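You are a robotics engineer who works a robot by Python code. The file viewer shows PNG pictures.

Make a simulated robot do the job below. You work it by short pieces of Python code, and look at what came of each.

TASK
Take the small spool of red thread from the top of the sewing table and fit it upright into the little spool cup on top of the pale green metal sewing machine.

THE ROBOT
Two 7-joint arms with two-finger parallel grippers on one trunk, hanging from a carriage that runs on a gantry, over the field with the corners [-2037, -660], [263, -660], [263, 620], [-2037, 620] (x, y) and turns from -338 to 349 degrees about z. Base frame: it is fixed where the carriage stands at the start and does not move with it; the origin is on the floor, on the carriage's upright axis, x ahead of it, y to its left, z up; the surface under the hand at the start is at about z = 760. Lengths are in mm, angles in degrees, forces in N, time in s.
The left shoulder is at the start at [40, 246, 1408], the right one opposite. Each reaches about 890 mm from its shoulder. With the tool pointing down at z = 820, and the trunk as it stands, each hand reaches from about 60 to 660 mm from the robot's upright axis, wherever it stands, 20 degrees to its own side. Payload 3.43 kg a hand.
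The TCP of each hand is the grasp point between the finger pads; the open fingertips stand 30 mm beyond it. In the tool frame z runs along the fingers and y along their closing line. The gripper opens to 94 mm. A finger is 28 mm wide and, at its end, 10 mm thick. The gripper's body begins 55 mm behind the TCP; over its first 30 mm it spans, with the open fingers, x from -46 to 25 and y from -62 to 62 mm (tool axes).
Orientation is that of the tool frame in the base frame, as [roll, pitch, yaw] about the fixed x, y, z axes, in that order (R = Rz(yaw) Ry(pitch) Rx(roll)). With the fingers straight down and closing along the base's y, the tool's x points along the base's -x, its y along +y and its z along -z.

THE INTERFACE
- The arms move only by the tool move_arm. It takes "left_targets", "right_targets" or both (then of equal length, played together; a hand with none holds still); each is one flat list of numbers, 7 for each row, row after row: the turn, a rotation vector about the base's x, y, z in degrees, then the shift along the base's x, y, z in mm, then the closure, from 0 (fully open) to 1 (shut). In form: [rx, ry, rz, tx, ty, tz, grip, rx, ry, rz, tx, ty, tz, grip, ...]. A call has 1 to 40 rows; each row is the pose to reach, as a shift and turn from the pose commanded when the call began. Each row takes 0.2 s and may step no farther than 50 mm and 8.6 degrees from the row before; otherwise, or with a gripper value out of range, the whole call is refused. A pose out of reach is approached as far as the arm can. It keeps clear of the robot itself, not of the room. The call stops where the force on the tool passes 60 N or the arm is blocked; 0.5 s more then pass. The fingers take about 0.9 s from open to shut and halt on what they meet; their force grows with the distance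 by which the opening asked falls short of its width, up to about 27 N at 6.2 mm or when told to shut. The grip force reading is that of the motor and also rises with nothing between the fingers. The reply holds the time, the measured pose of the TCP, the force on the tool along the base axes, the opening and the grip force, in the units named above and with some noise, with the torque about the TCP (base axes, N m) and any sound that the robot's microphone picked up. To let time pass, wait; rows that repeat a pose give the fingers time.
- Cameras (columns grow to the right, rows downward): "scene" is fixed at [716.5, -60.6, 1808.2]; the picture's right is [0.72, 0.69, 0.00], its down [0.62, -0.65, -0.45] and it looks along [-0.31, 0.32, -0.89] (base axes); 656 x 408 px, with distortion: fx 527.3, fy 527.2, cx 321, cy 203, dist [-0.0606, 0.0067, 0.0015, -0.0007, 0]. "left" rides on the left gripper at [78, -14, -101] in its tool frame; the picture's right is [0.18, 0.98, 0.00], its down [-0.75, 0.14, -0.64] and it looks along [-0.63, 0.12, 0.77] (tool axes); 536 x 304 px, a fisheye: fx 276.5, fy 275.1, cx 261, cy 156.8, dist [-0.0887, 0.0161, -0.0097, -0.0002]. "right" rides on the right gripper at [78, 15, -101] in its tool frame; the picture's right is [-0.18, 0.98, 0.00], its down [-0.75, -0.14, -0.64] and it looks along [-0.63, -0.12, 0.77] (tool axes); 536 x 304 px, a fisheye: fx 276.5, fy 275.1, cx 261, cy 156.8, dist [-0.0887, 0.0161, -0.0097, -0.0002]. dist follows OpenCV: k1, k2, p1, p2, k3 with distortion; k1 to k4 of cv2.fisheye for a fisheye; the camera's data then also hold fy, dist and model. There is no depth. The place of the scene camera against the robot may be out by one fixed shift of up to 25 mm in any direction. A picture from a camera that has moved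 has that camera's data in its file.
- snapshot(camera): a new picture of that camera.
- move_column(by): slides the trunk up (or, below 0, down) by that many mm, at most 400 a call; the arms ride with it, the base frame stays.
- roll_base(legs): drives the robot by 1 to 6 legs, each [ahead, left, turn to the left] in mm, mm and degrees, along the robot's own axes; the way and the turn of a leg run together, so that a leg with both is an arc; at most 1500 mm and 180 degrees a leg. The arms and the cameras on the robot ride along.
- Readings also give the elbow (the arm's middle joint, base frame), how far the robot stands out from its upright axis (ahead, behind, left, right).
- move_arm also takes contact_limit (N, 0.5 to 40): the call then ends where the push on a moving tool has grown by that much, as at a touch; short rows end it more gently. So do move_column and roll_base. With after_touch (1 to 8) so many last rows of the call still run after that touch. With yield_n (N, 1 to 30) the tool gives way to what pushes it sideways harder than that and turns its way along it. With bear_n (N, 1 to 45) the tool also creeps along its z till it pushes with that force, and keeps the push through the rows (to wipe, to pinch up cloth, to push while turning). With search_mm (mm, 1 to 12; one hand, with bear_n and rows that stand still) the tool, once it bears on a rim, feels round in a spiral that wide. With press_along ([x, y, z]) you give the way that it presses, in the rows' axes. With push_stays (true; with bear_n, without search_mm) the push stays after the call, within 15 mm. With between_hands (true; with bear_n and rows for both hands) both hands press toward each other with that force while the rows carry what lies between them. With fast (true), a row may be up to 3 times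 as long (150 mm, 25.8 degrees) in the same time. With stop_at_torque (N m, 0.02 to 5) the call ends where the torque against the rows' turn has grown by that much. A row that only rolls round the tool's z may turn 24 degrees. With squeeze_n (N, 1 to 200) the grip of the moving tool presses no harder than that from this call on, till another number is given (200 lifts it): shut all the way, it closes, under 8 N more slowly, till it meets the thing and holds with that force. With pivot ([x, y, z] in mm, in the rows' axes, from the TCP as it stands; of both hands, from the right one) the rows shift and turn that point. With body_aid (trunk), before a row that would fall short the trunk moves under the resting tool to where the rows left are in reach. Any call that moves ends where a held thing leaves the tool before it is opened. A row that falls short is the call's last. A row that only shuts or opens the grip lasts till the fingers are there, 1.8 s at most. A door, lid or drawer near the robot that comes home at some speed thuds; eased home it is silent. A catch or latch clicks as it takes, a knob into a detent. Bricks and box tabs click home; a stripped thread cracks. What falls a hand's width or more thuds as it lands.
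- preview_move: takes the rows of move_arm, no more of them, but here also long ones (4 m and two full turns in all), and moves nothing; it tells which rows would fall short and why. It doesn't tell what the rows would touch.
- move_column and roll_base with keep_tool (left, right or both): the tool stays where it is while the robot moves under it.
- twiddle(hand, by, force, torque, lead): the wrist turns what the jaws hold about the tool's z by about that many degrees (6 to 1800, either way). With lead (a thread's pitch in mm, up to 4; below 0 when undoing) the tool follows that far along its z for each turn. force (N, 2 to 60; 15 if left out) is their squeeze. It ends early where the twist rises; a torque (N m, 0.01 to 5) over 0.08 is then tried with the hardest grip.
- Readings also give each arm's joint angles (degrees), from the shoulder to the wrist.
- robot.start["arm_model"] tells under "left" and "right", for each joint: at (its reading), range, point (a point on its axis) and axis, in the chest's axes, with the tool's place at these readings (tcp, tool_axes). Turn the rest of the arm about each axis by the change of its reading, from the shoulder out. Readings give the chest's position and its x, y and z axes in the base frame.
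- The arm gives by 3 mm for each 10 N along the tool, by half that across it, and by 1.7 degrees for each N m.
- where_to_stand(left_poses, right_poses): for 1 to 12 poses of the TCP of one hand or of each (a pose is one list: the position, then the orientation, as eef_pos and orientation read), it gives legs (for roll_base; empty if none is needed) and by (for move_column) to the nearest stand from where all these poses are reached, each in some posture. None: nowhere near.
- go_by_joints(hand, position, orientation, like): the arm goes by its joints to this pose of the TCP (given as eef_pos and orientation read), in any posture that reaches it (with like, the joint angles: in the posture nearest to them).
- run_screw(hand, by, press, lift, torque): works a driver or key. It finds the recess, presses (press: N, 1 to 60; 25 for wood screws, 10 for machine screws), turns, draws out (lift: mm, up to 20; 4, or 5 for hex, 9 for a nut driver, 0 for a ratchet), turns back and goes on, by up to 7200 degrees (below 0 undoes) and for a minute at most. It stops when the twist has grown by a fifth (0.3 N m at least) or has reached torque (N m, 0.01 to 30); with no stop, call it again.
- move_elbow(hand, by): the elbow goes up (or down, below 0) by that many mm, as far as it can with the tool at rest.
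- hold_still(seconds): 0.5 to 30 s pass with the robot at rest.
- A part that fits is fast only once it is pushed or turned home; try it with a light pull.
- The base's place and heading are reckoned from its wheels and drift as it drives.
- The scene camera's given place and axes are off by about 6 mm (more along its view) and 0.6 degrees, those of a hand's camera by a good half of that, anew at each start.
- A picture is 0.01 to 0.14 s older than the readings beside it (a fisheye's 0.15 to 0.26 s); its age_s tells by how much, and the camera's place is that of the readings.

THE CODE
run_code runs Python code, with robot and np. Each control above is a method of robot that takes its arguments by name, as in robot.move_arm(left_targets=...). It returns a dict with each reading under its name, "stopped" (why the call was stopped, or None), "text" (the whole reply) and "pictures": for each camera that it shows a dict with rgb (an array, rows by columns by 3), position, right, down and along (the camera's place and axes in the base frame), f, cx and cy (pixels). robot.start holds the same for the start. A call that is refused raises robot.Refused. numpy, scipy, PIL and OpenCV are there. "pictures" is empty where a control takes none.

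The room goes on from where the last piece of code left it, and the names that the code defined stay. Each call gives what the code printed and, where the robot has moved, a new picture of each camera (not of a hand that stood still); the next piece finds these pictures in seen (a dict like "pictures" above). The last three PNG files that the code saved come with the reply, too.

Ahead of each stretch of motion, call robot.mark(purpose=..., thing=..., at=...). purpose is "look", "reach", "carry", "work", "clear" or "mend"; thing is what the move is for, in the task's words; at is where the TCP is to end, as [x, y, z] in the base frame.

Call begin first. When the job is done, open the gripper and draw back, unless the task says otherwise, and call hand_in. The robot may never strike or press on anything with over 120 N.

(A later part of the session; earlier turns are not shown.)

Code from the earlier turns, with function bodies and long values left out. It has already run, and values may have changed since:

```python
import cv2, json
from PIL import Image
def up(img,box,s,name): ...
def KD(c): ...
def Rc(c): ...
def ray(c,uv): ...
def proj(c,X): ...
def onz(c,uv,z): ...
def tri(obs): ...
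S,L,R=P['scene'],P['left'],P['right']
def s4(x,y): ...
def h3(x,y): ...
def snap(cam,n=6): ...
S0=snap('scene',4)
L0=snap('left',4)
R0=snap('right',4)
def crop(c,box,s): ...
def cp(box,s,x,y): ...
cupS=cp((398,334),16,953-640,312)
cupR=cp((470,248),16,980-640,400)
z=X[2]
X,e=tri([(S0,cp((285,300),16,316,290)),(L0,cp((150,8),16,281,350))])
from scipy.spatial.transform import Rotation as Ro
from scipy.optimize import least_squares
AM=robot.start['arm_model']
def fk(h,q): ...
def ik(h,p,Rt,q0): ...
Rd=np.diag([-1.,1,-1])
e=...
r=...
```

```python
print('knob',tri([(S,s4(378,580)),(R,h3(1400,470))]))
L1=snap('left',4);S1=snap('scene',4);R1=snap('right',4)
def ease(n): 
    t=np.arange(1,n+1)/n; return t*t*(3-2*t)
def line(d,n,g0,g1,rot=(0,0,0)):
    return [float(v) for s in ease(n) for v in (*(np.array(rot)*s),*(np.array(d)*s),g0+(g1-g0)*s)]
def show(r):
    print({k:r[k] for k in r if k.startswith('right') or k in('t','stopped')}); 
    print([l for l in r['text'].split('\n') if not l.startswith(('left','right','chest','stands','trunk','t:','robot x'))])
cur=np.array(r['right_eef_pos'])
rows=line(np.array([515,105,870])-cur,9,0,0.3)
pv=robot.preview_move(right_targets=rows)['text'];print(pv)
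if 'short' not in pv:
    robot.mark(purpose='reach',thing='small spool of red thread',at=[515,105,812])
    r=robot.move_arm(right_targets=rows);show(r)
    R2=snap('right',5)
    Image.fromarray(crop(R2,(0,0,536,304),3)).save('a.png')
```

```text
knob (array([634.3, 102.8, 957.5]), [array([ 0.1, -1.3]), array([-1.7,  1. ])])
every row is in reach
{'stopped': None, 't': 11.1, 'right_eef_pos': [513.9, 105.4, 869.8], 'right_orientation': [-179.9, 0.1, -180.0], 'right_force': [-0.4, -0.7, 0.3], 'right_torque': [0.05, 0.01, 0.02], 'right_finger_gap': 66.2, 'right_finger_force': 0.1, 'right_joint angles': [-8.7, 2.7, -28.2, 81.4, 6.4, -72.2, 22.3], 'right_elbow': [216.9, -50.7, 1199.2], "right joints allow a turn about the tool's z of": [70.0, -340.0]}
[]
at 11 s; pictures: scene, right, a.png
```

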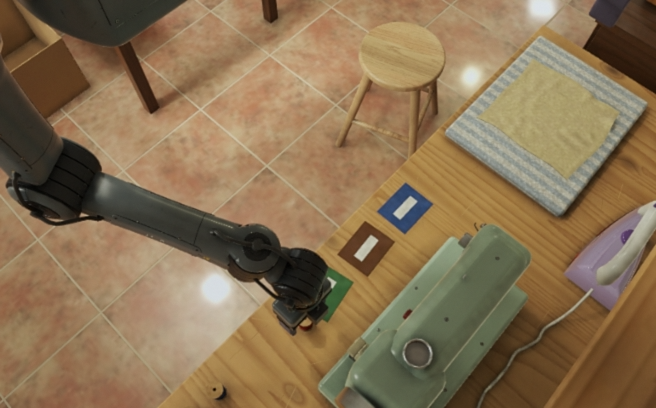

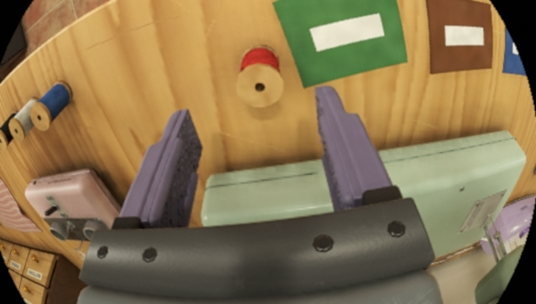

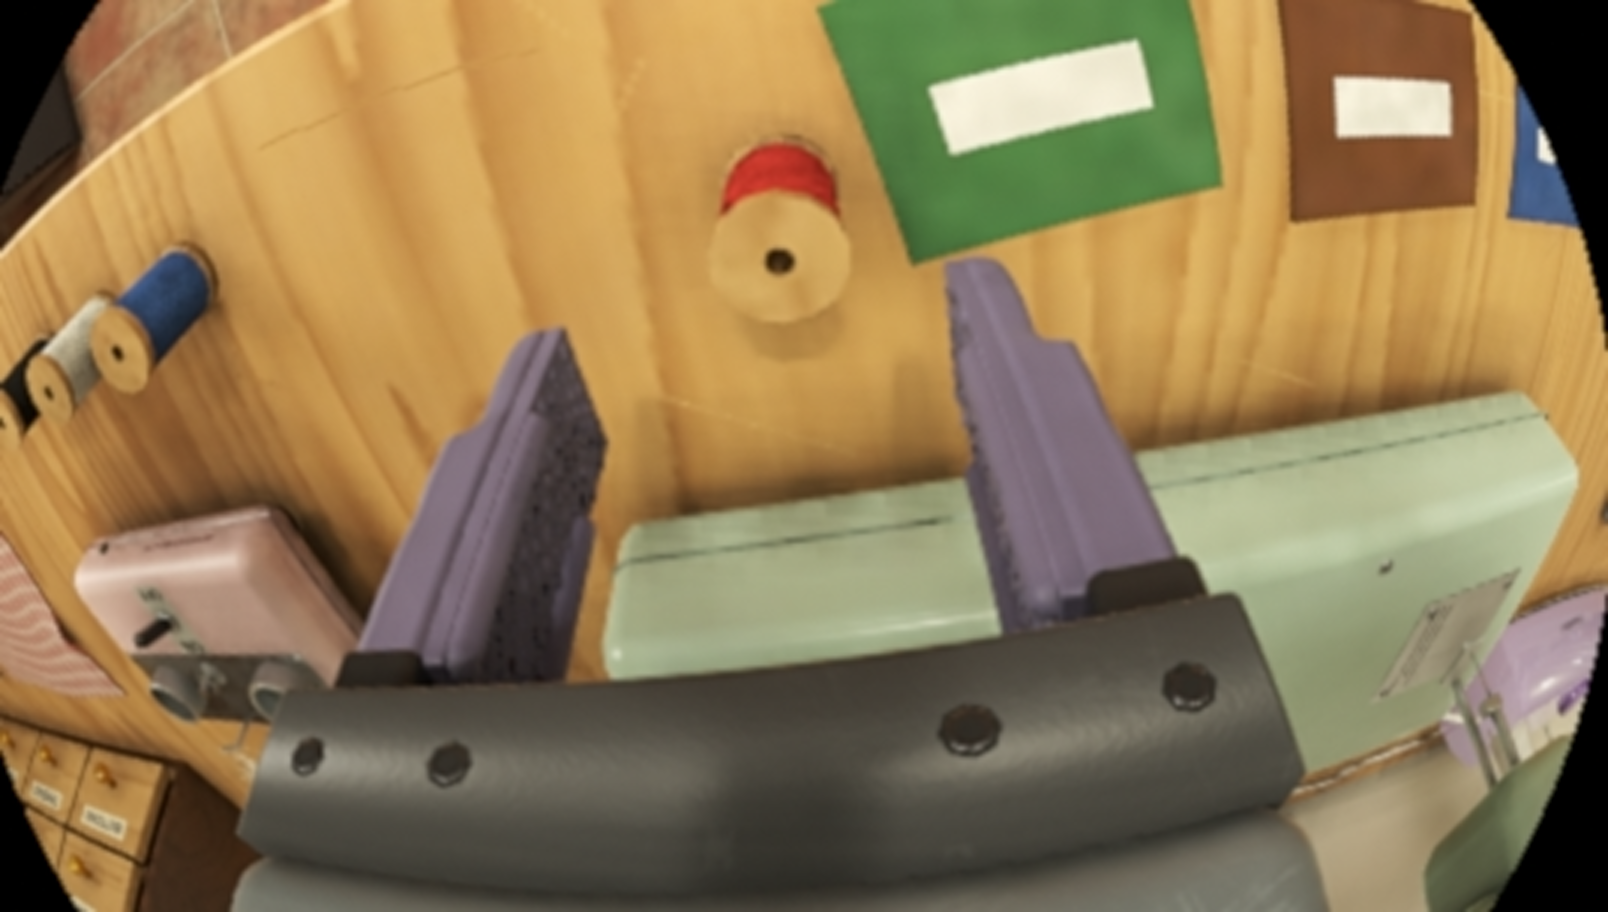

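```python
print('top',tri([(R2,h3(780,261)),(S0,cp((285,300),16,316,290)),(L0,cp((150,8),16,281,350))]))
for z in (795,800,805): print(z,onz(R2,h3(780,261),z),np.linalg.norm(onz(R2,h3(710,261),z)-onz(R2,h3(851,258),z)))
print('green corner RR',tri([(R2,h3(915,265)),(R,h3(1224,28))]),tri([(R2,h3(1222,184)),(R,h3(1369,16))]),'brown',tri([(R2,h3(1291,221)),(R,h3(1404,47))]))
print('screw RR',tri([(R2,h3(1385,567)),(R,h3(1362,263))]))
print('bottom flange near edge',onz(R2,h3(780,135),760))
def overlay(c,box,s,circles=(),pts=(),name=None):
    im=np.ascontiguousarray(crop(c,box,s))
    for C,rad,col in circles:
        a=np.linspace(0,2*np.pi,48,endpoint=False)
        uv=proj(c,np.array(C)+rad*np.c_[np.cos(a),np.sin(a),0*a])
        for u in uv: cv2.circle(im,tuple(np.round((u-box[:2]+.5)*s-.5).astype(int).tolist()),1,col,-1)
    for p,col in pts:
        u=proj(c,np.array(p,float)); cv2.circle(im,tuple(np.round((u-box[:2]+.5)*s-.5).astype(int).tolist()),3,col,-1)
    if name: Image.fromarray(im).save(name)
    return im
T=onz(R2,h3(780,261),800);tcp=np.array(r['right_eef_pos'])
pts=[(tcp+[dx,dy*33.1,-30],(0,255,255)) for dx in(-14,0,14) for dy in(-1,1)]
overlay(R2,(160,30,350,170),7,[(T,15.8,(0,0,255)),(T-[0,0,40],15.8,(0,255,0))],pts,'a.png')
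Image.fromarray(crop(R2,(225,35,295,125),12)).save('b.png')
```

```text
top (array([517.3, 104.6, 799.1]), [array([ 0.1, -0.3]), array([ 1., -0.]), array([-0.5, -0.5])])
795 [519.4 104.1 795. ] 33.08140384517768
800 [517.1 104.6 800. ] 32.143190463295184
805 [514.8 105.  805. ] 31.204977081412647
green corner RR (array([543. , 137.7, 758. ]), [array([-1.1, -1.2]), array([0.6, 0.8])]) (array([525. , 236.7, 758. ]), [array([-1.1, -1.1]), array([0.6, 0.7])]) brown (array([538.8, 265.6, 757.7]), [array([-1. , -0.9]), array([0.6, 0.6])])
screw RR (array([639.5, 246.9, 813.7]), [array([-39.2,   0.8]), array([23.7, -2. ])])
bottom flange near edge [498.2 107.9 760. ]
at 11 s; pictures: a.png, b.png
```

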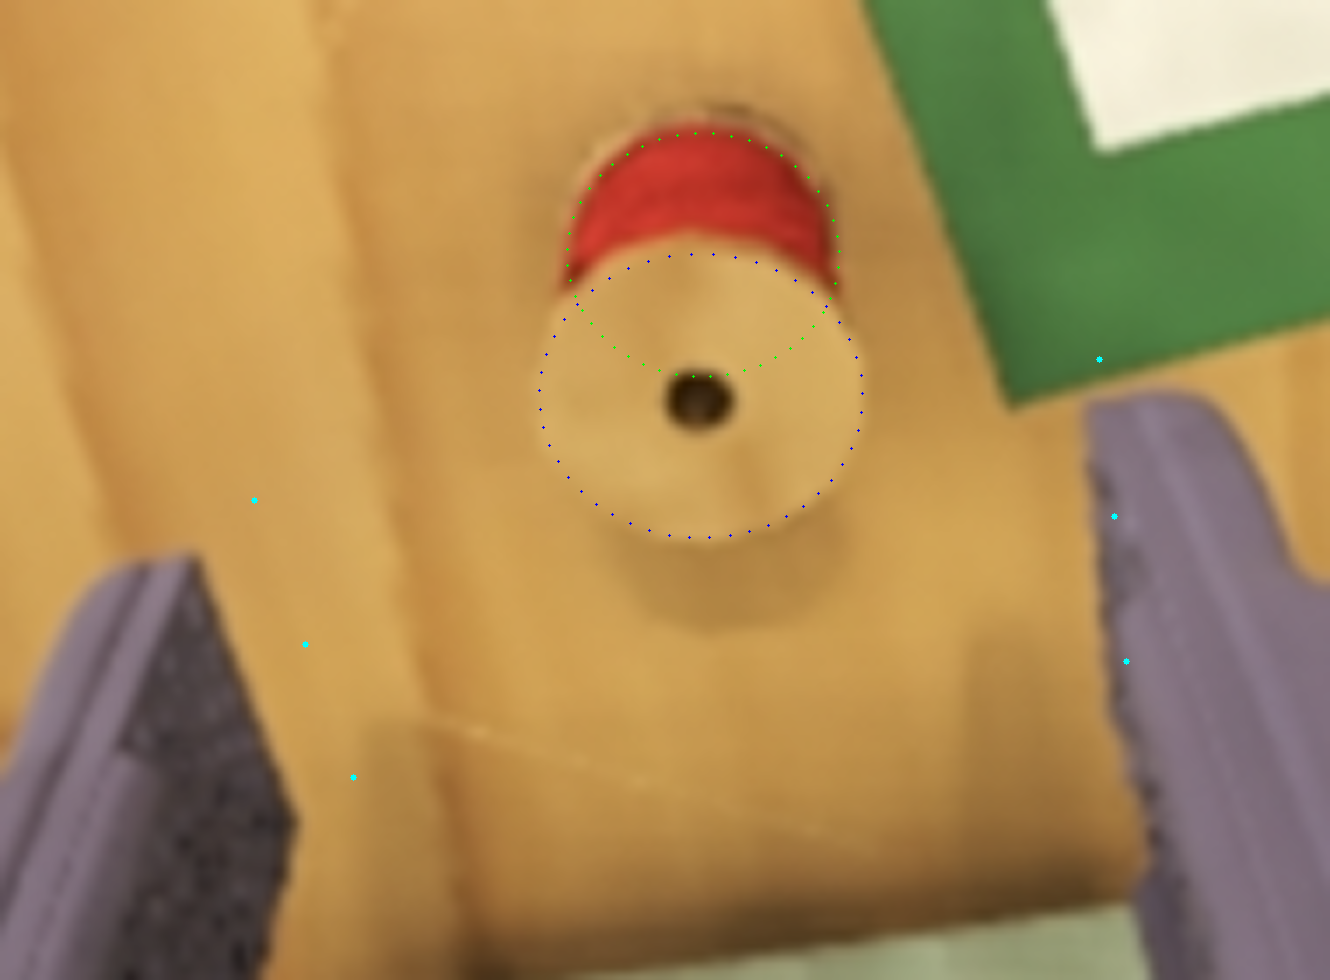

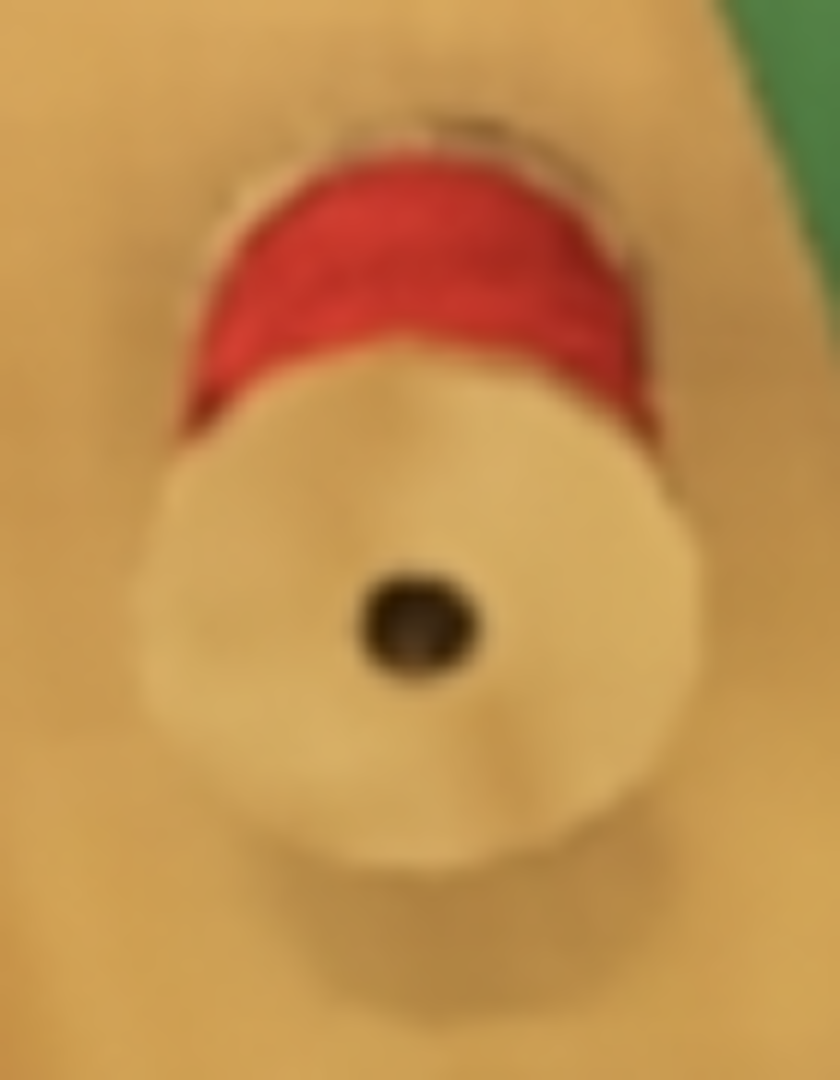

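```python
def Rtool(r): return Ro.from_euler('xyz',r['right_orientation'],degrees=True).as_matrix()
def toolcam(c,r):
    Rt=Rtool(r);d=dict(c);d['position']=Rt.T@(c['position']-np.array(r['right_eef_pos']))
    for k in('right','down','along'): d[k]=Rt.T@c[k]
    return d
TC=toolcam(R2,r);print(TC['position'],toolcam(R0,robot.start)['position'])
a=cp((160,30),7,197,553);b=cp((160,30),7,1085,402);a2=cp((160,30),7,298,820)
for z in (22,25,28,30):
    print(z,onz(TC,a,z),onz(TC,b,z),onz(TC,a2,z),'| open',onz(TC,h3(497,345),z),onz(TC,h3(1027,255),z),onz(TC,h3(543,455),z))
for z in (-55,-60,-70): print(z,[onz(TC,h3(*u),z) for u in [(307,755),(449,764),(970,729),(1189,686),(275,690),(1238,592)]])
for zt in (800,803):
  T=onz(R2,cp((225,35),12,419,627),zt)
  for zb in (755,758,760): print(zt,zb,T,np.linalg.norm(onz(R2,cp((225,35),12,425,118),zb)[:2]-T[:2]))
```

```text
[  76.5   15.2 -101.7] [  77.8   13.5 -100.5]
22 [ 14.5 -35.9  22. ] [14.5 30.8 22. ] [-11.8 -36.   22. ] | open [ 13.8 -49.9  22. ] [14.  45.2 22. ] [-12.6 -50.2  22. ]
25 [ 13.  -37.2  25. ] [13.  31.1 25. ] [-13.9 -37.2  25. ] | open [ 12.3 -51.4  25. ] [12.5 45.9 25. ] [-14.7 -51.8  25. ]
28 [ 11.5 -38.4  28. ] [11.5 31.5 28. ] [-16.1 -38.5  28. ] | open [ 10.8 -53.   28. ] [11.  46.6 28. ] [-16.9 -53.4  28. ]
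30 [ 10.5 -39.2  30. ] [10.5 31.8 30. ] [-17.5 -39.3  30. ] | open [  9.8 -54.1  30. ] [10.  47.1 30. ] [-18.3 -54.4  30. ]
-55 [array([ -2.1, -69.5, -55. ]), array([ -2.3, -43.1, -55. ]), array([ -1.9,  21.1, -55. ]), array([ -1.8,  47.3, -55. ]), array([ 14. , -62.5, -55. ]), array([ 14.2,  49.6, -55. ])]
-60 [array([  6.3, -60.4, -60. ]), array([  6.1, -36.8, -60. ]), array([  6.5,  20.5, -60. ]), array([  6.6,  43.8, -60. ]), array([ 20.7, -54.2, -60. ]), array([ 20.9,  45.9, -60. ])]
-70 [array([ 23.1, -42.3, -70. ]), array([ 23. , -24.3, -70. ]), array([ 23.3,  19.2, -70. ]), array([ 23.4,  37. , -70. ]), array([ 34.1, -37.5, -70. ]), array([ 34.2,  38.5, -70. ])]
800 755 [517.2 104.4 800. ] 18.062995425496748
800 758 [517.2 104.4 800. ] 18.944636932683668
800 760 [517.2 104.4 800. ] 19.532401650110014
803 755 [515.8 104.7 803. ] 16.633420768240942
803 758 [515.8 104.7 803. ] 17.515052370579188
803 760 [515.8 104.7 803. ] 18.102811313942777
at 11 s; pictures: none, as the robot has not moved
```

```python
robot.mark(purpose='reach',thing='small spool of red thread',at=[516,107.5,808])
r=robot.move_arm(right_targets=line([1.5,2.4,-62],5,0.3,0.45));show(r)
R3=snap('right',5);r3=r
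Image.fromarray(crop(R3,(160,50,350,200),6)).save('a.png')
```

```text
{'stopped': None, 't': 12.5, 'right_eef_pos': [516.8, 107.4, 807.6], 'right_orientation': [-179.9, 0.1, -180.0], 'right_force': [-0.1, 1.4, 0.3], 'right_torque': [-0.01, -0.03, 0.0], 'right_finger_gap': 52.7, 'right_finger_force': 0.0, 'right_joint angles': [-3.6, -0.7, -26.9, 64.2, 5.2, -61.1, 22.5], 'right_elbow': [247.4, -30.4, 1197.4], "right joints allow a turn about the tool's z of": [40.0, -330.0]}
[]
at 12 s; pictures: scene, right, a.png
```

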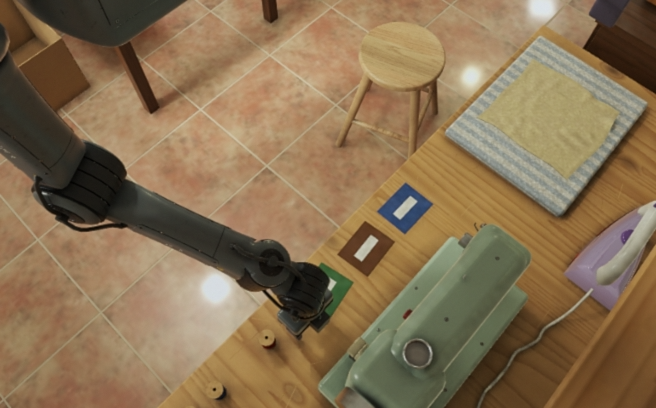

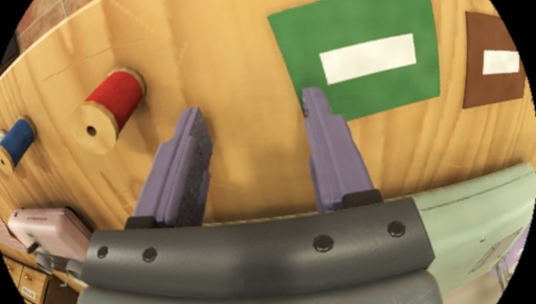

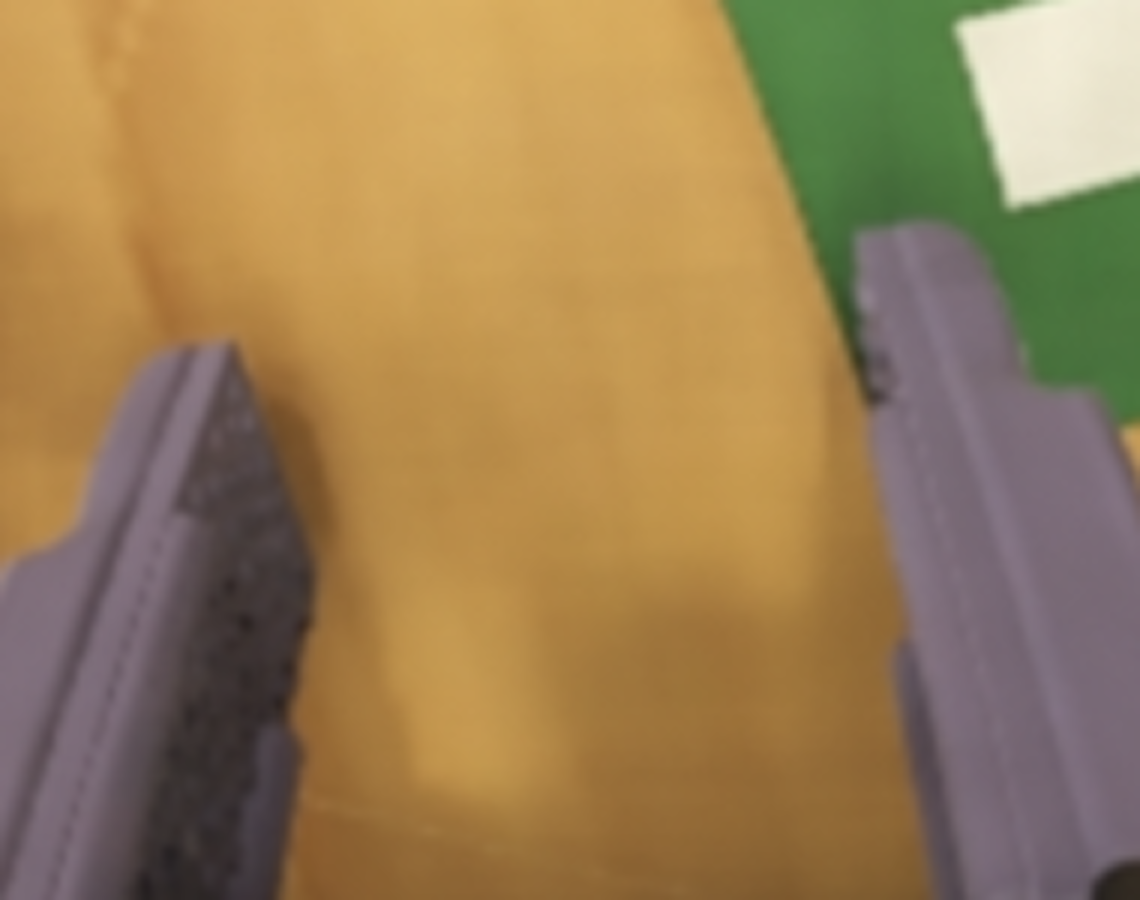

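```python
R3b=snap('right',5);S3=snap('scene',4)
print(np.abs(R3b['rgb'].astype(int)-R3['rgb'])[60:160,60:155].mean())
Image.fromarray(np.hstack([crop(R3b,(60,60,160,160),8),crop(S3,(247,320,287,360),20)])).save('a.png')
Image.fromarray(crop(R3b,(0,0,536,304),3)).save('b.png')
```

```text
4.451824561403509
at 12 s; pictures: a.png, b.png
```

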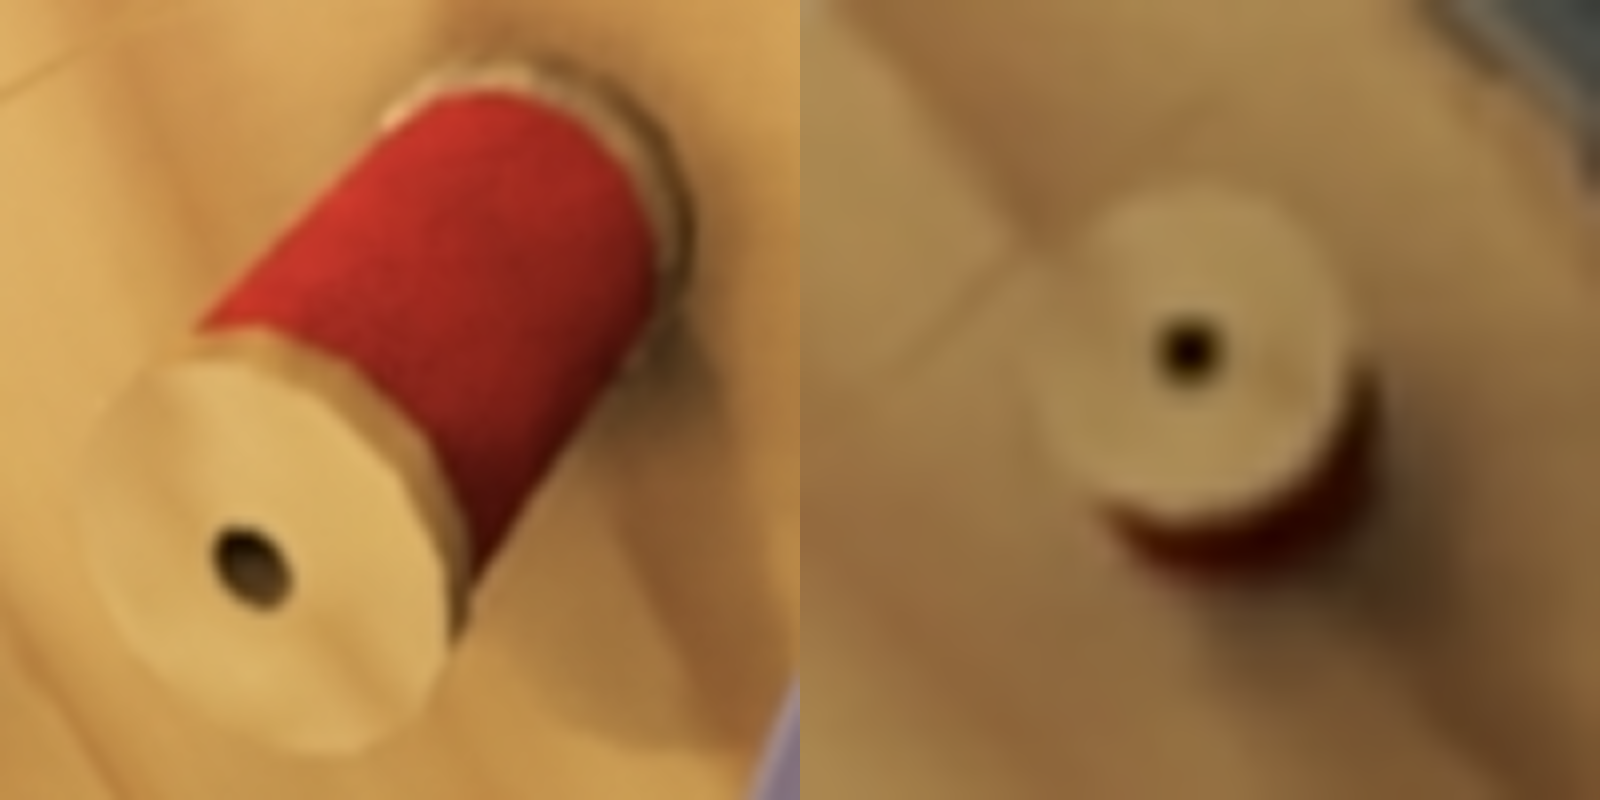

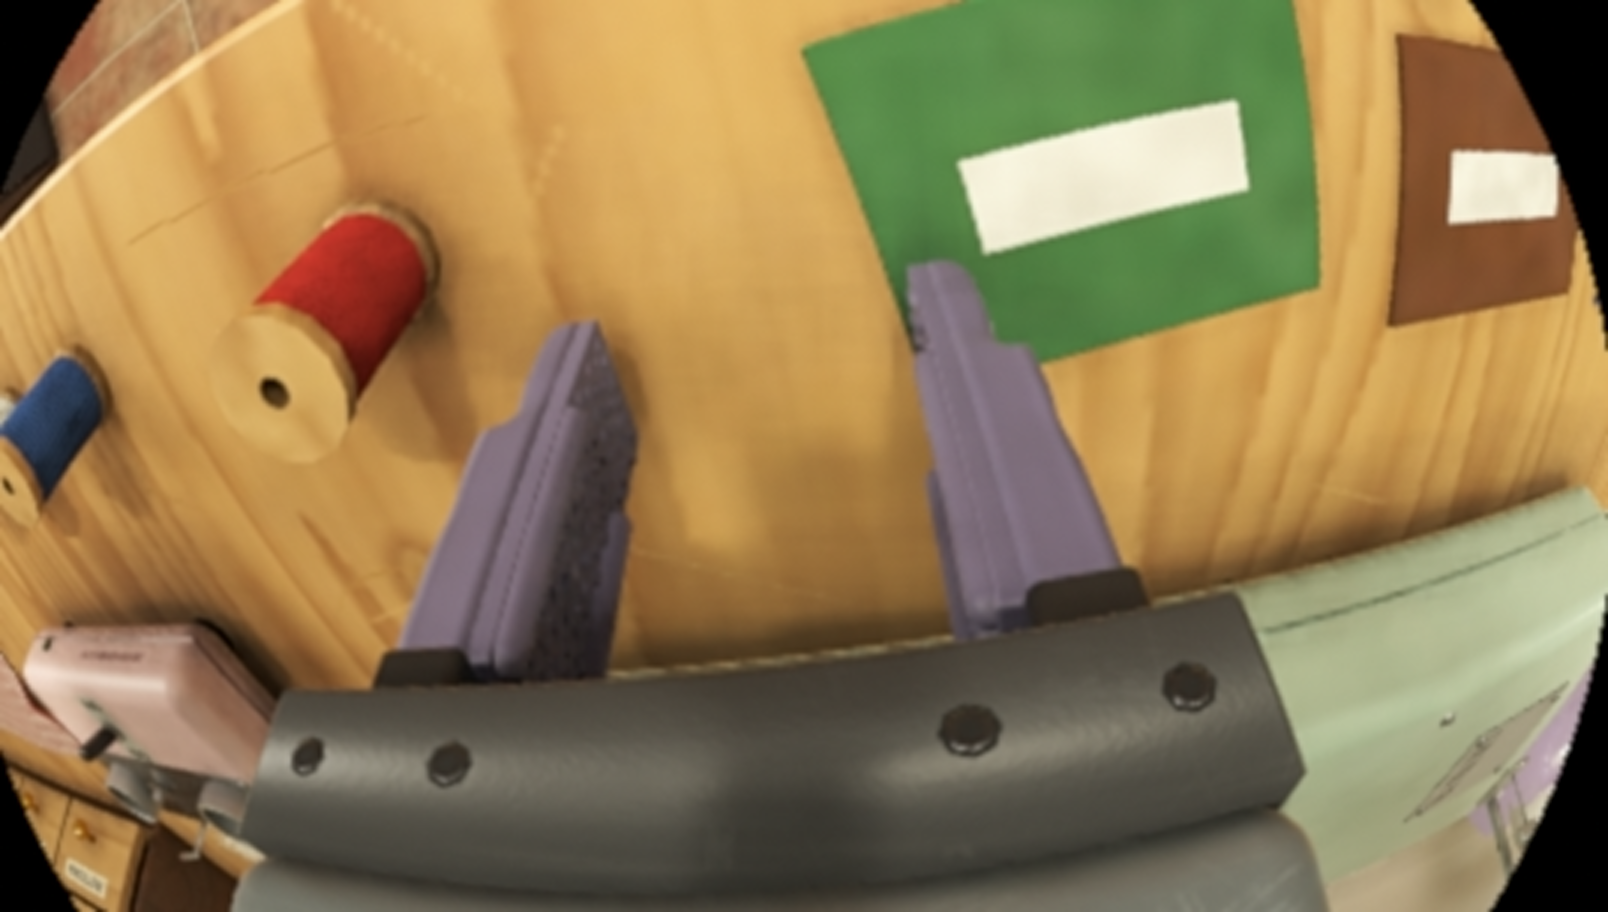

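```python
uR=cp((60,60),8,252,567);uS=cp((247,320),20,1190-800,352)
print(tri([(R3b,uR),(S3,uS)]))
print('scene shift',onz(S3,uS,800)-onz(S0,cp((285,300),16,316,290),800))
for a,b in [((928,86),(957,161)),((952,156),(984,256)),((1137,39),(1238,99)),((1154,106),(1249,189)),((1222,184),(1320,287)),((818,8),(802,49))]:
    print(tri([(R2,h3(*a)),(R3b,h3(*b))]))
top=[(165,372),(240,362),(320,398),(410,490),(447,590),(447,660),(400,730),(330,757),(240,738),(140,660),(85,560),(90,450)]
bot=[(450,62),(540,56),(620,92),(672,150),(696,230),(685,300)]
for z in (798,801,804,807):
    T=onz(R3b,uR,z);rr=[np.linalg.norm(onz(R3b,cp((60,60),8,*u),z)-T) for u in top]
    print(z,T,np.array(rr),np.mean(rr))
    for zb in (752,755,758): print('    ',zb,np.array([np.linalg.norm((onz(R3b,cp((60,60),8,*u),zb)-T)[:2]) for u in bot]))
print(R2['position'],R3['position'],R3b['position'])
```

```text
(array([489.8,  24.4, 807.6]), [array([2.6, 1.6]), array([-1. , -0.2])])
scene shift [-26.4 -77.1   0. ]
(array([485.8, 145.2, 777.8]), [array([-1.3,  0.4]), array([ 1.8, -0.5])])
(array([506.1, 149. , 774.8]), [array([-1.5,  0.4]), array([ 2. , -0.5])])
(array([478.2, 205.2, 768.5]), [array([-0.4,  0.9]), array([ 0.6, -1.2])])
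(array([498.4, 209.2, 767.6]), [array([-0.8,  1. ]), array([ 1.1, -1.3])])
(array([521.8, 230.5, 770.2]), [array([-0.8,  0.9]), array([ 1. , -1.1])])
(array([459. , 122.9, 799. ]), [array([-0.8, -0.2]), array([1.3, 0.4])])
798 [493.1  13.6 798. ] [17.  17.8 17.9 18.  17.8 17.8 17.5 17.9 18.1 18.  17.9 17. ] 17.72626288176369
     752 [20.3 21.8 22.6 22.7 21.5 19.6]
     755 [21.4 23.5 24.5 24.5 23.1 20.8]
     758 [22.7 25.2 26.4 26.4 24.8 22.1]
801 [491.6  16.6 801. ] [16.6 17.3 17.4 17.5 17.3 17.3 17.1 17.4 17.6 17.5 17.4 16.5] 17.246309915650958
     752 [18.4 18.9 19.3 19.4 18.8 17.8]
     755 [19.3 20.5 21.2 21.3 20.3 18.7]
     758 [20.4 22.2 23.1 23.1 21.9 19.8]
804 [490.2  19.6 804. ] [16.1 16.8 16.9 17.1 16.8 16.8 16.6 17.  17.1 17.  16.9 16.1] 16.76635694953822
     752 [17.  16.1 16.  16.2 16.3 16.4]
     755 [17.6 17.6 17.9 18.1 17.6 16.9]
     758 [18.4 19.2 19.8 19.9 19.1 17.7]
807 [488.7  22.6 807. ] [15.7 16.4 16.4 16.6 16.3 16.4 16.1 16.5 16.6 16.5 16.5 15.6] 16.28640398342549
     752 [16.1 13.6 12.7 13.1 14.2 15.6]
     755 [16.3 14.9 14.6 14.9 15.2 15.7]
     758 [16.8 16.4 16.5 16.7 16.5 16.2]
[437.2 120.8 971.3] [439.1 123.9 908.8] [439.1 123.9 908.8]
at 12 s; pictures: none, as the robot has not moved
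```

```python
for a,b in [((928,86),(957,161)),((952,156),(984,256)),((1137,39),(1238,99)),((1154,106),(1249,189)),((1222,184),(1320,287)),((818,8),(802,49))]:
    print(onz(R2,h3(*a),760),onz(R3b,h3(*b),760))
def bez(ctrl,n,g0,g1):
    from math import comb
    C=np.array([[0,0,0]]+list(ctrl),float);m=len(C)-1
    t=np.linspace(0,1,400);B=sum(comb(m,i)*((1-t)**(m-i)*t**i)[:,None]*C[i] for i in range(m+1))
    s=np.r_[0,np.cumsum(np.linalg.norm(np.diff(B,axis=0),axis=1))];s/=s[-1]
    e=ease(n);Q=np.c_[[np.interp(e,s,B[:,k]) for k in range(3)]].T
    return [float(v) for q,x in zip(Q,e) for v in (0,0,0,*q,g0+(g1-g0)*x)]
rows=bez([[0,0,62],[-4,-12,62],[-27.5,-81,52]],8,0.45,0.35)
print(np.array(rows).reshape(-1,7)[:,3:])
pv=robot.preview_move(right_targets=rows)['text'];print(pv)
if 'short' not in pv:
    robot.mark(purpose='mend',thing='small spool of red thread',at=[489,26,810])
    r=robot.move_arm(right_targets=rows);show(r)
    R4=snap('right',5);r4=r
    Image.fromarray(crop(R4,(160,30,350,170),7)).save('a.png')
```

```text
[490.  148.4 760. ] [492.3 147.  760. ]
[511.1 152.4 760. ] [513.7 150.5 760. ]
[479.2 209.2 760. ] [481.4 209.7 760. ]
[499.7 213.3 760. ] [502.5 213.  760. ]
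[525.3 236.9 760. ] [528.8 237.5 760. ]
[464.2 123.9 760. ] [465.7 121.9 760. ]
[[ -0.   -0.    5.5   0.4]
 [ -0.2  -0.6  20.1   0.4]
 [ -1.5  -4.4  40.3   0.4]
 [ -6.9 -20.4  55.3   0.4]
 [-14.5 -42.7  56.6   0.4]
 [-21.1 -62.1  54.6   0.4]
 [-25.7 -75.8  52.7   0.4]
 [-27.5 -81.   52.    0.3]]
every row is in reach
{'stopped': None, 't': 14.5, 'right_eef_pos': [489.5, 26.7, 861.0], 'right_orientation': [-179.9, -0.2, 179.9], 'right_force': [-0.3, -0.2, 0.4], 'right_torque': [0.0, -0.03, 0.0], 'right_finger_gap': 60.7, 'right_finger_force': 0.0, 'right_joint angles': [-16.1, 5.2, -16.1, 86.7, -0.9, -69.9, 17.9], 'right_elbow': [175.5, -67.6, 1206.1], "right joints allow a turn about the tool's z of": [70.0, -330.0]}
[]
at 14 s; pictures: scene, right, a.png
```

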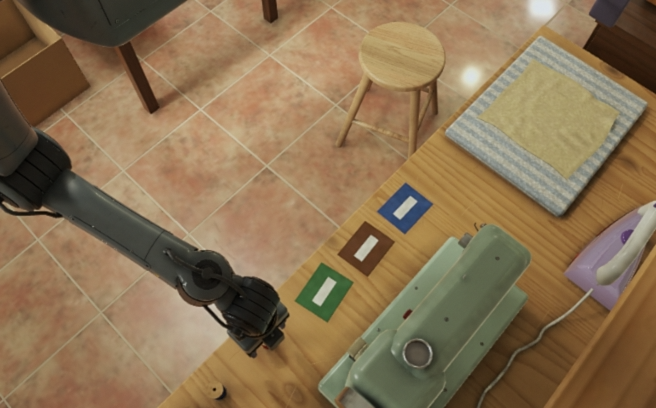

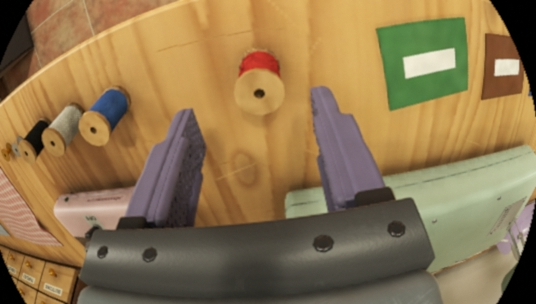

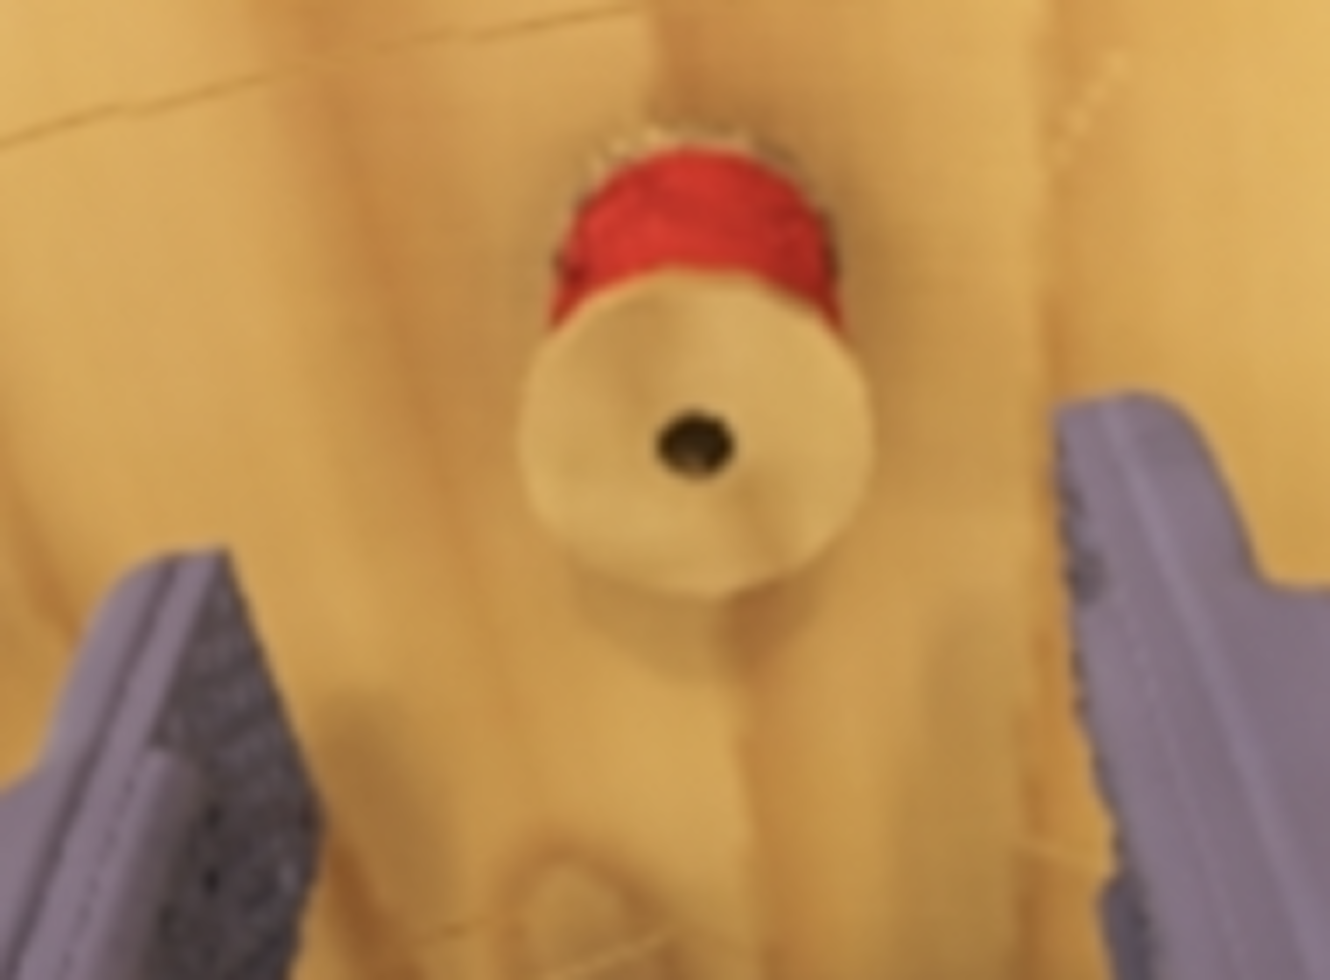

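```python
u4=cp((160,30),7,696,444)
X,e=tri([(R4,u4),(R3b,uR)]);print(X,e)
print(np.linalg.norm(onz(R4,cp((160,30),7,519,440),X[2])-onz(R4,cp((160,30),7,874,435),X[2])))
TN=dict(R4);TN['position']=np.array([78,15,-101.])
Rt=Rtool(r4)
for k in('right','down','along'): TN[k]=np.mean([toolcam(c,q)[k] for c,q in[(R4,r4),(R3,r3),(R0,robot.start)]],0)
print({k:np.round(TN[k],3).tolist() for k in('right','down','along')})
dz=R4['position'][2]-X[2]-101
print('spool top in tool',onz(TN,u4,dz))
for z in (22,25,28): print(z,onz(TN,cp((160,30),7,229,548),z),onz(TN,cp((160,30),7,1054,407),z),onz(TN,cp((160,30),7,328,818),z))
```

```text
[487.   25.6 809.9] [array([0.1, 0.4]), array([-0.1, -0.5])]
31.11593306824379
{'right': [-0.185, 0.983, 0.001], 'down': [-0.754, -0.141, -0.641], 'along': [-0.63, -0.119, 0.767]}
spool top in tool [ 3.4 -0.4 51.5]
22 [ 16.6 -33.3  22. ] [16.6 28.1 22. ] [ -9.6 -33.4  22. ]
25 [ 15.1 -34.4  25. ] [15.1 28.4 25. ] [-11.8 -34.5  25. ]
28 [ 13.6 -35.6  28. ] [13.6 28.8 28. ] [-13.9 -35.7  28. ]
at 14 s; pictures: none, as the robot has not moved
```

```python
robot.mark(purpose='reach',thing='small spool of red thread',at=[487.5,29,812])
r=robot.move_arm(right_targets=line([-1.7,2.5,-48.5],4,0.35,0.48));show(r)
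R5=snap('right',3);r5=r
u=proj(TN,np.array([1.6,-3,3.]));x,y=np.round(u).astype(int)
g=cv2.GaussianBlur(R5['rgb'].astype(float).mean(2),(0,0),1.5)[y-9:y+10,x-9:x+10]
iy,ix=np.unravel_index(g.argmin(),g.shape);print(u,ix-9,iy-9,g.min(),np.median(g))
if g.min()<0.6*np.median(g) and max(abs(ix-9),abs(iy-9))<=6:
    r=robot.move_arm(right_targets=[0,0,0,0,0,0,1.0],squeeze_n=22);show(r)
R6=snap('right',5);r6=r
Image.fromarray(np.hstack([crop(R5,(180,50,330,200),5),crop(R6,(180,50,330,200),5)])).save('a.png')
```

```text
{'stopped': None, 't': 15.8, 'right_eef_pos': [487.6, 29.3, 811.6], 'right_orientation': [179.9, 0.0, 179.9], 'right_force': [-0.1, 0.1, -0.1], 'right_torque': [0.06, -0.03, 0.01], 'right_finger_gap': 48.7, 'right_finger_force': 0.1, 'right_joint angles': [-12.5, 3.9, -16.6, 74.7, -0.6, -61.6, 17.8], 'right_elbow': [198.2, -61.4, 1202.1], "right joints allow a turn about the tool's z of": [60.0, -330.0]}
[]
[253.6 143. ] 0 2 27.550815229821545 93.13641099259198
{'stopped': None, 't': 16.9, 'right_eef_pos': [487.5, 29.3, 811.5], 'right_orientation': [179.9, 0.0, 179.9], 'right_force': [-0.5, 0.3, 0.2], 'right_mean force': [-0.04, 0.05, 0.11], 'right_torque': [0.0, 0.0, 0.02], 'right_finger_gap': 29.4, 'right_finger_force': 20.9, 'right_joint angles': [-12.5, 3.9, -16.6, 74.7, -0.6, -61.5, 17.8], 'right_elbow': [198.2, -61.4, 1202.1], "right joints allow a turn about the tool's z of": [60.0, -330.0]}
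[]
at 17 s; pictures: scene, right, a.png
```

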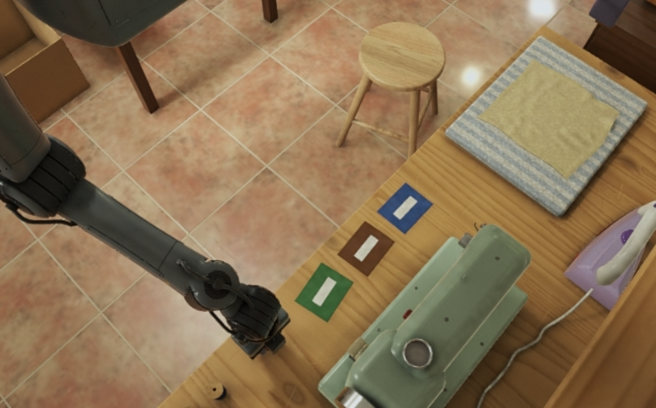

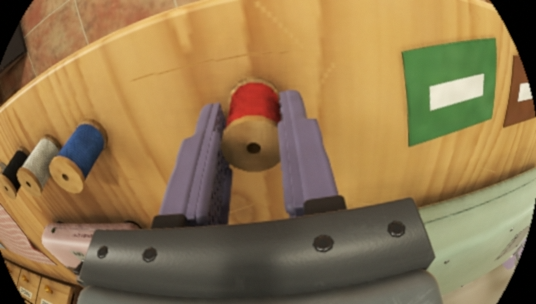

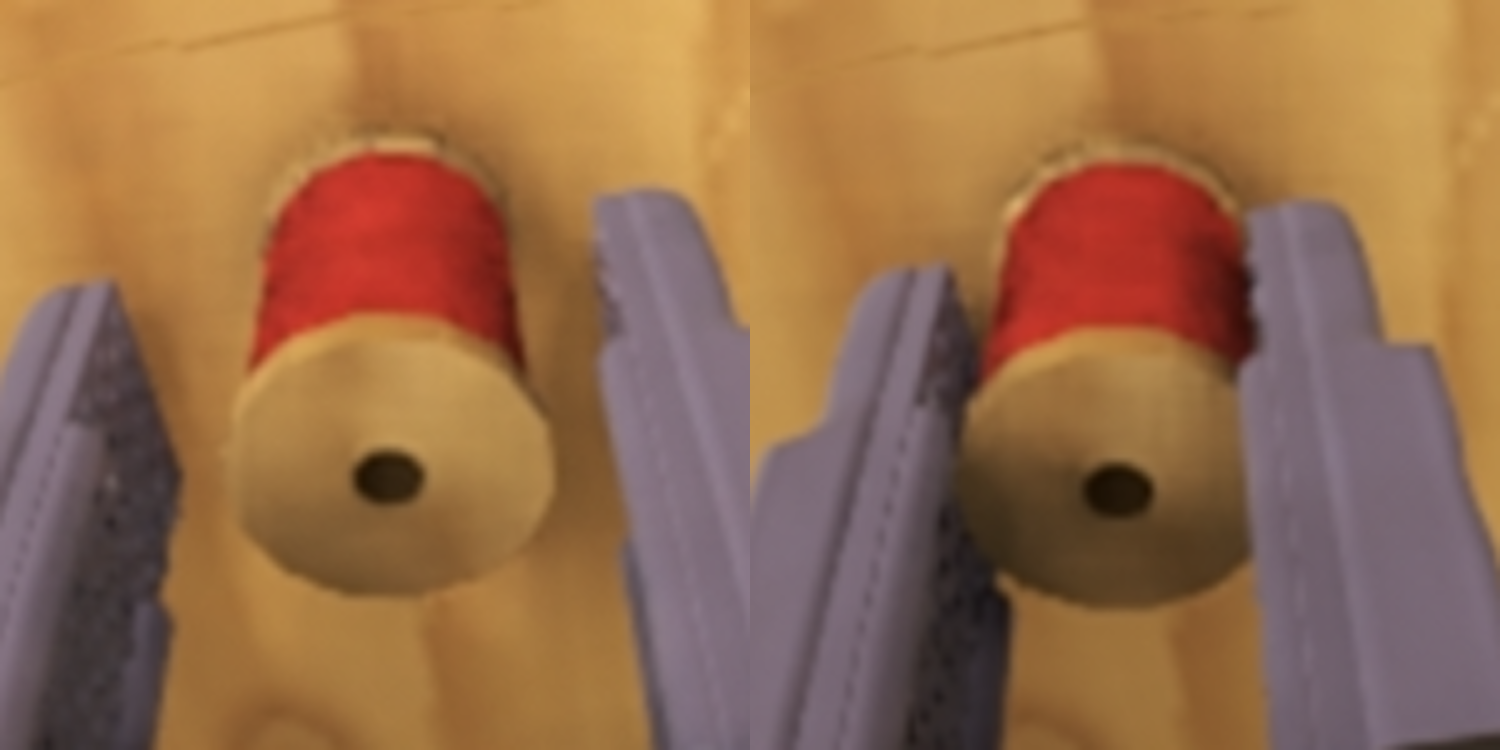

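```python
rows=bez([[0,0,200],[0,0,325],[88,48,325]],14,1,1)
print(np.array(rows).reshape(-1,7)[:,3:])
pv=robot.preview_move(right_targets=rows+[0,0,0,229,110,320,1,0,0,0,229,110,275,1])['text'];print(pv)
if 'short' not in pv:
    robot.mark(purpose='carry',thing='small spool of red thread',at=[717,139,1090])
    r=robot.move_arm(right_targets=rows);show(r)
    R7=snap('right',5);r7=r;S7=snap('scene',4);L7=snap('left',4)
    Image.fromarray(crop(R7,(0,0,536,304),3)).save('a.png')
    Image.fromarray(crop(L7,(0,0,200,110),7)).save('b.png')
```

```text
[[  0.    0.    5.5   1. ]
 [  0.    0.   20.7   1. ]
 [  0.    0.   44.2   1. ]
 [  0.2   0.1  74.2   1. ]
 [  0.7   0.4 109.2   1. ]
 [  1.8   1.  147.4   1. ]
 [  4.3   2.4 187.1   1. ]
 [  9.1   4.9 226.6   1. ]
 [ 17.5   9.5 263.6   1. ]
 [ 31.4  17.1 294.5   1. ]
 [ 50.7  27.7 314.7   1. ]
 [ 69.9  38.1 323.    1. ]
 [ 83.2  45.4 324.9   1. ]
 [ 88.   48.  325.    1. ]]
every row is in reach
{'stopped': None, 't': 22.7, 'right_eef_pos': [574.5, 77.2, 1136.7], 'right_orientation': [179.9, 0.1, 179.9], 'right_force': [-0.4, 0.2, -0.2], 'right_torque': [-0.02, 0.0, 0.03], 'right_finger_gap': 29.3, 'right_finger_force': 20.9, 'right_joint angles': [81.2, 30.8, -105.4, 113.2, -74.3, -14.7, 171.5], 'right_elbow': [542.2, -196.3, 1484.1], "right joints allow a turn about the tool's z of": [0.0, -350.0]}
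[]
at 23 s; pictures: scene, right, a.png, b.png
```

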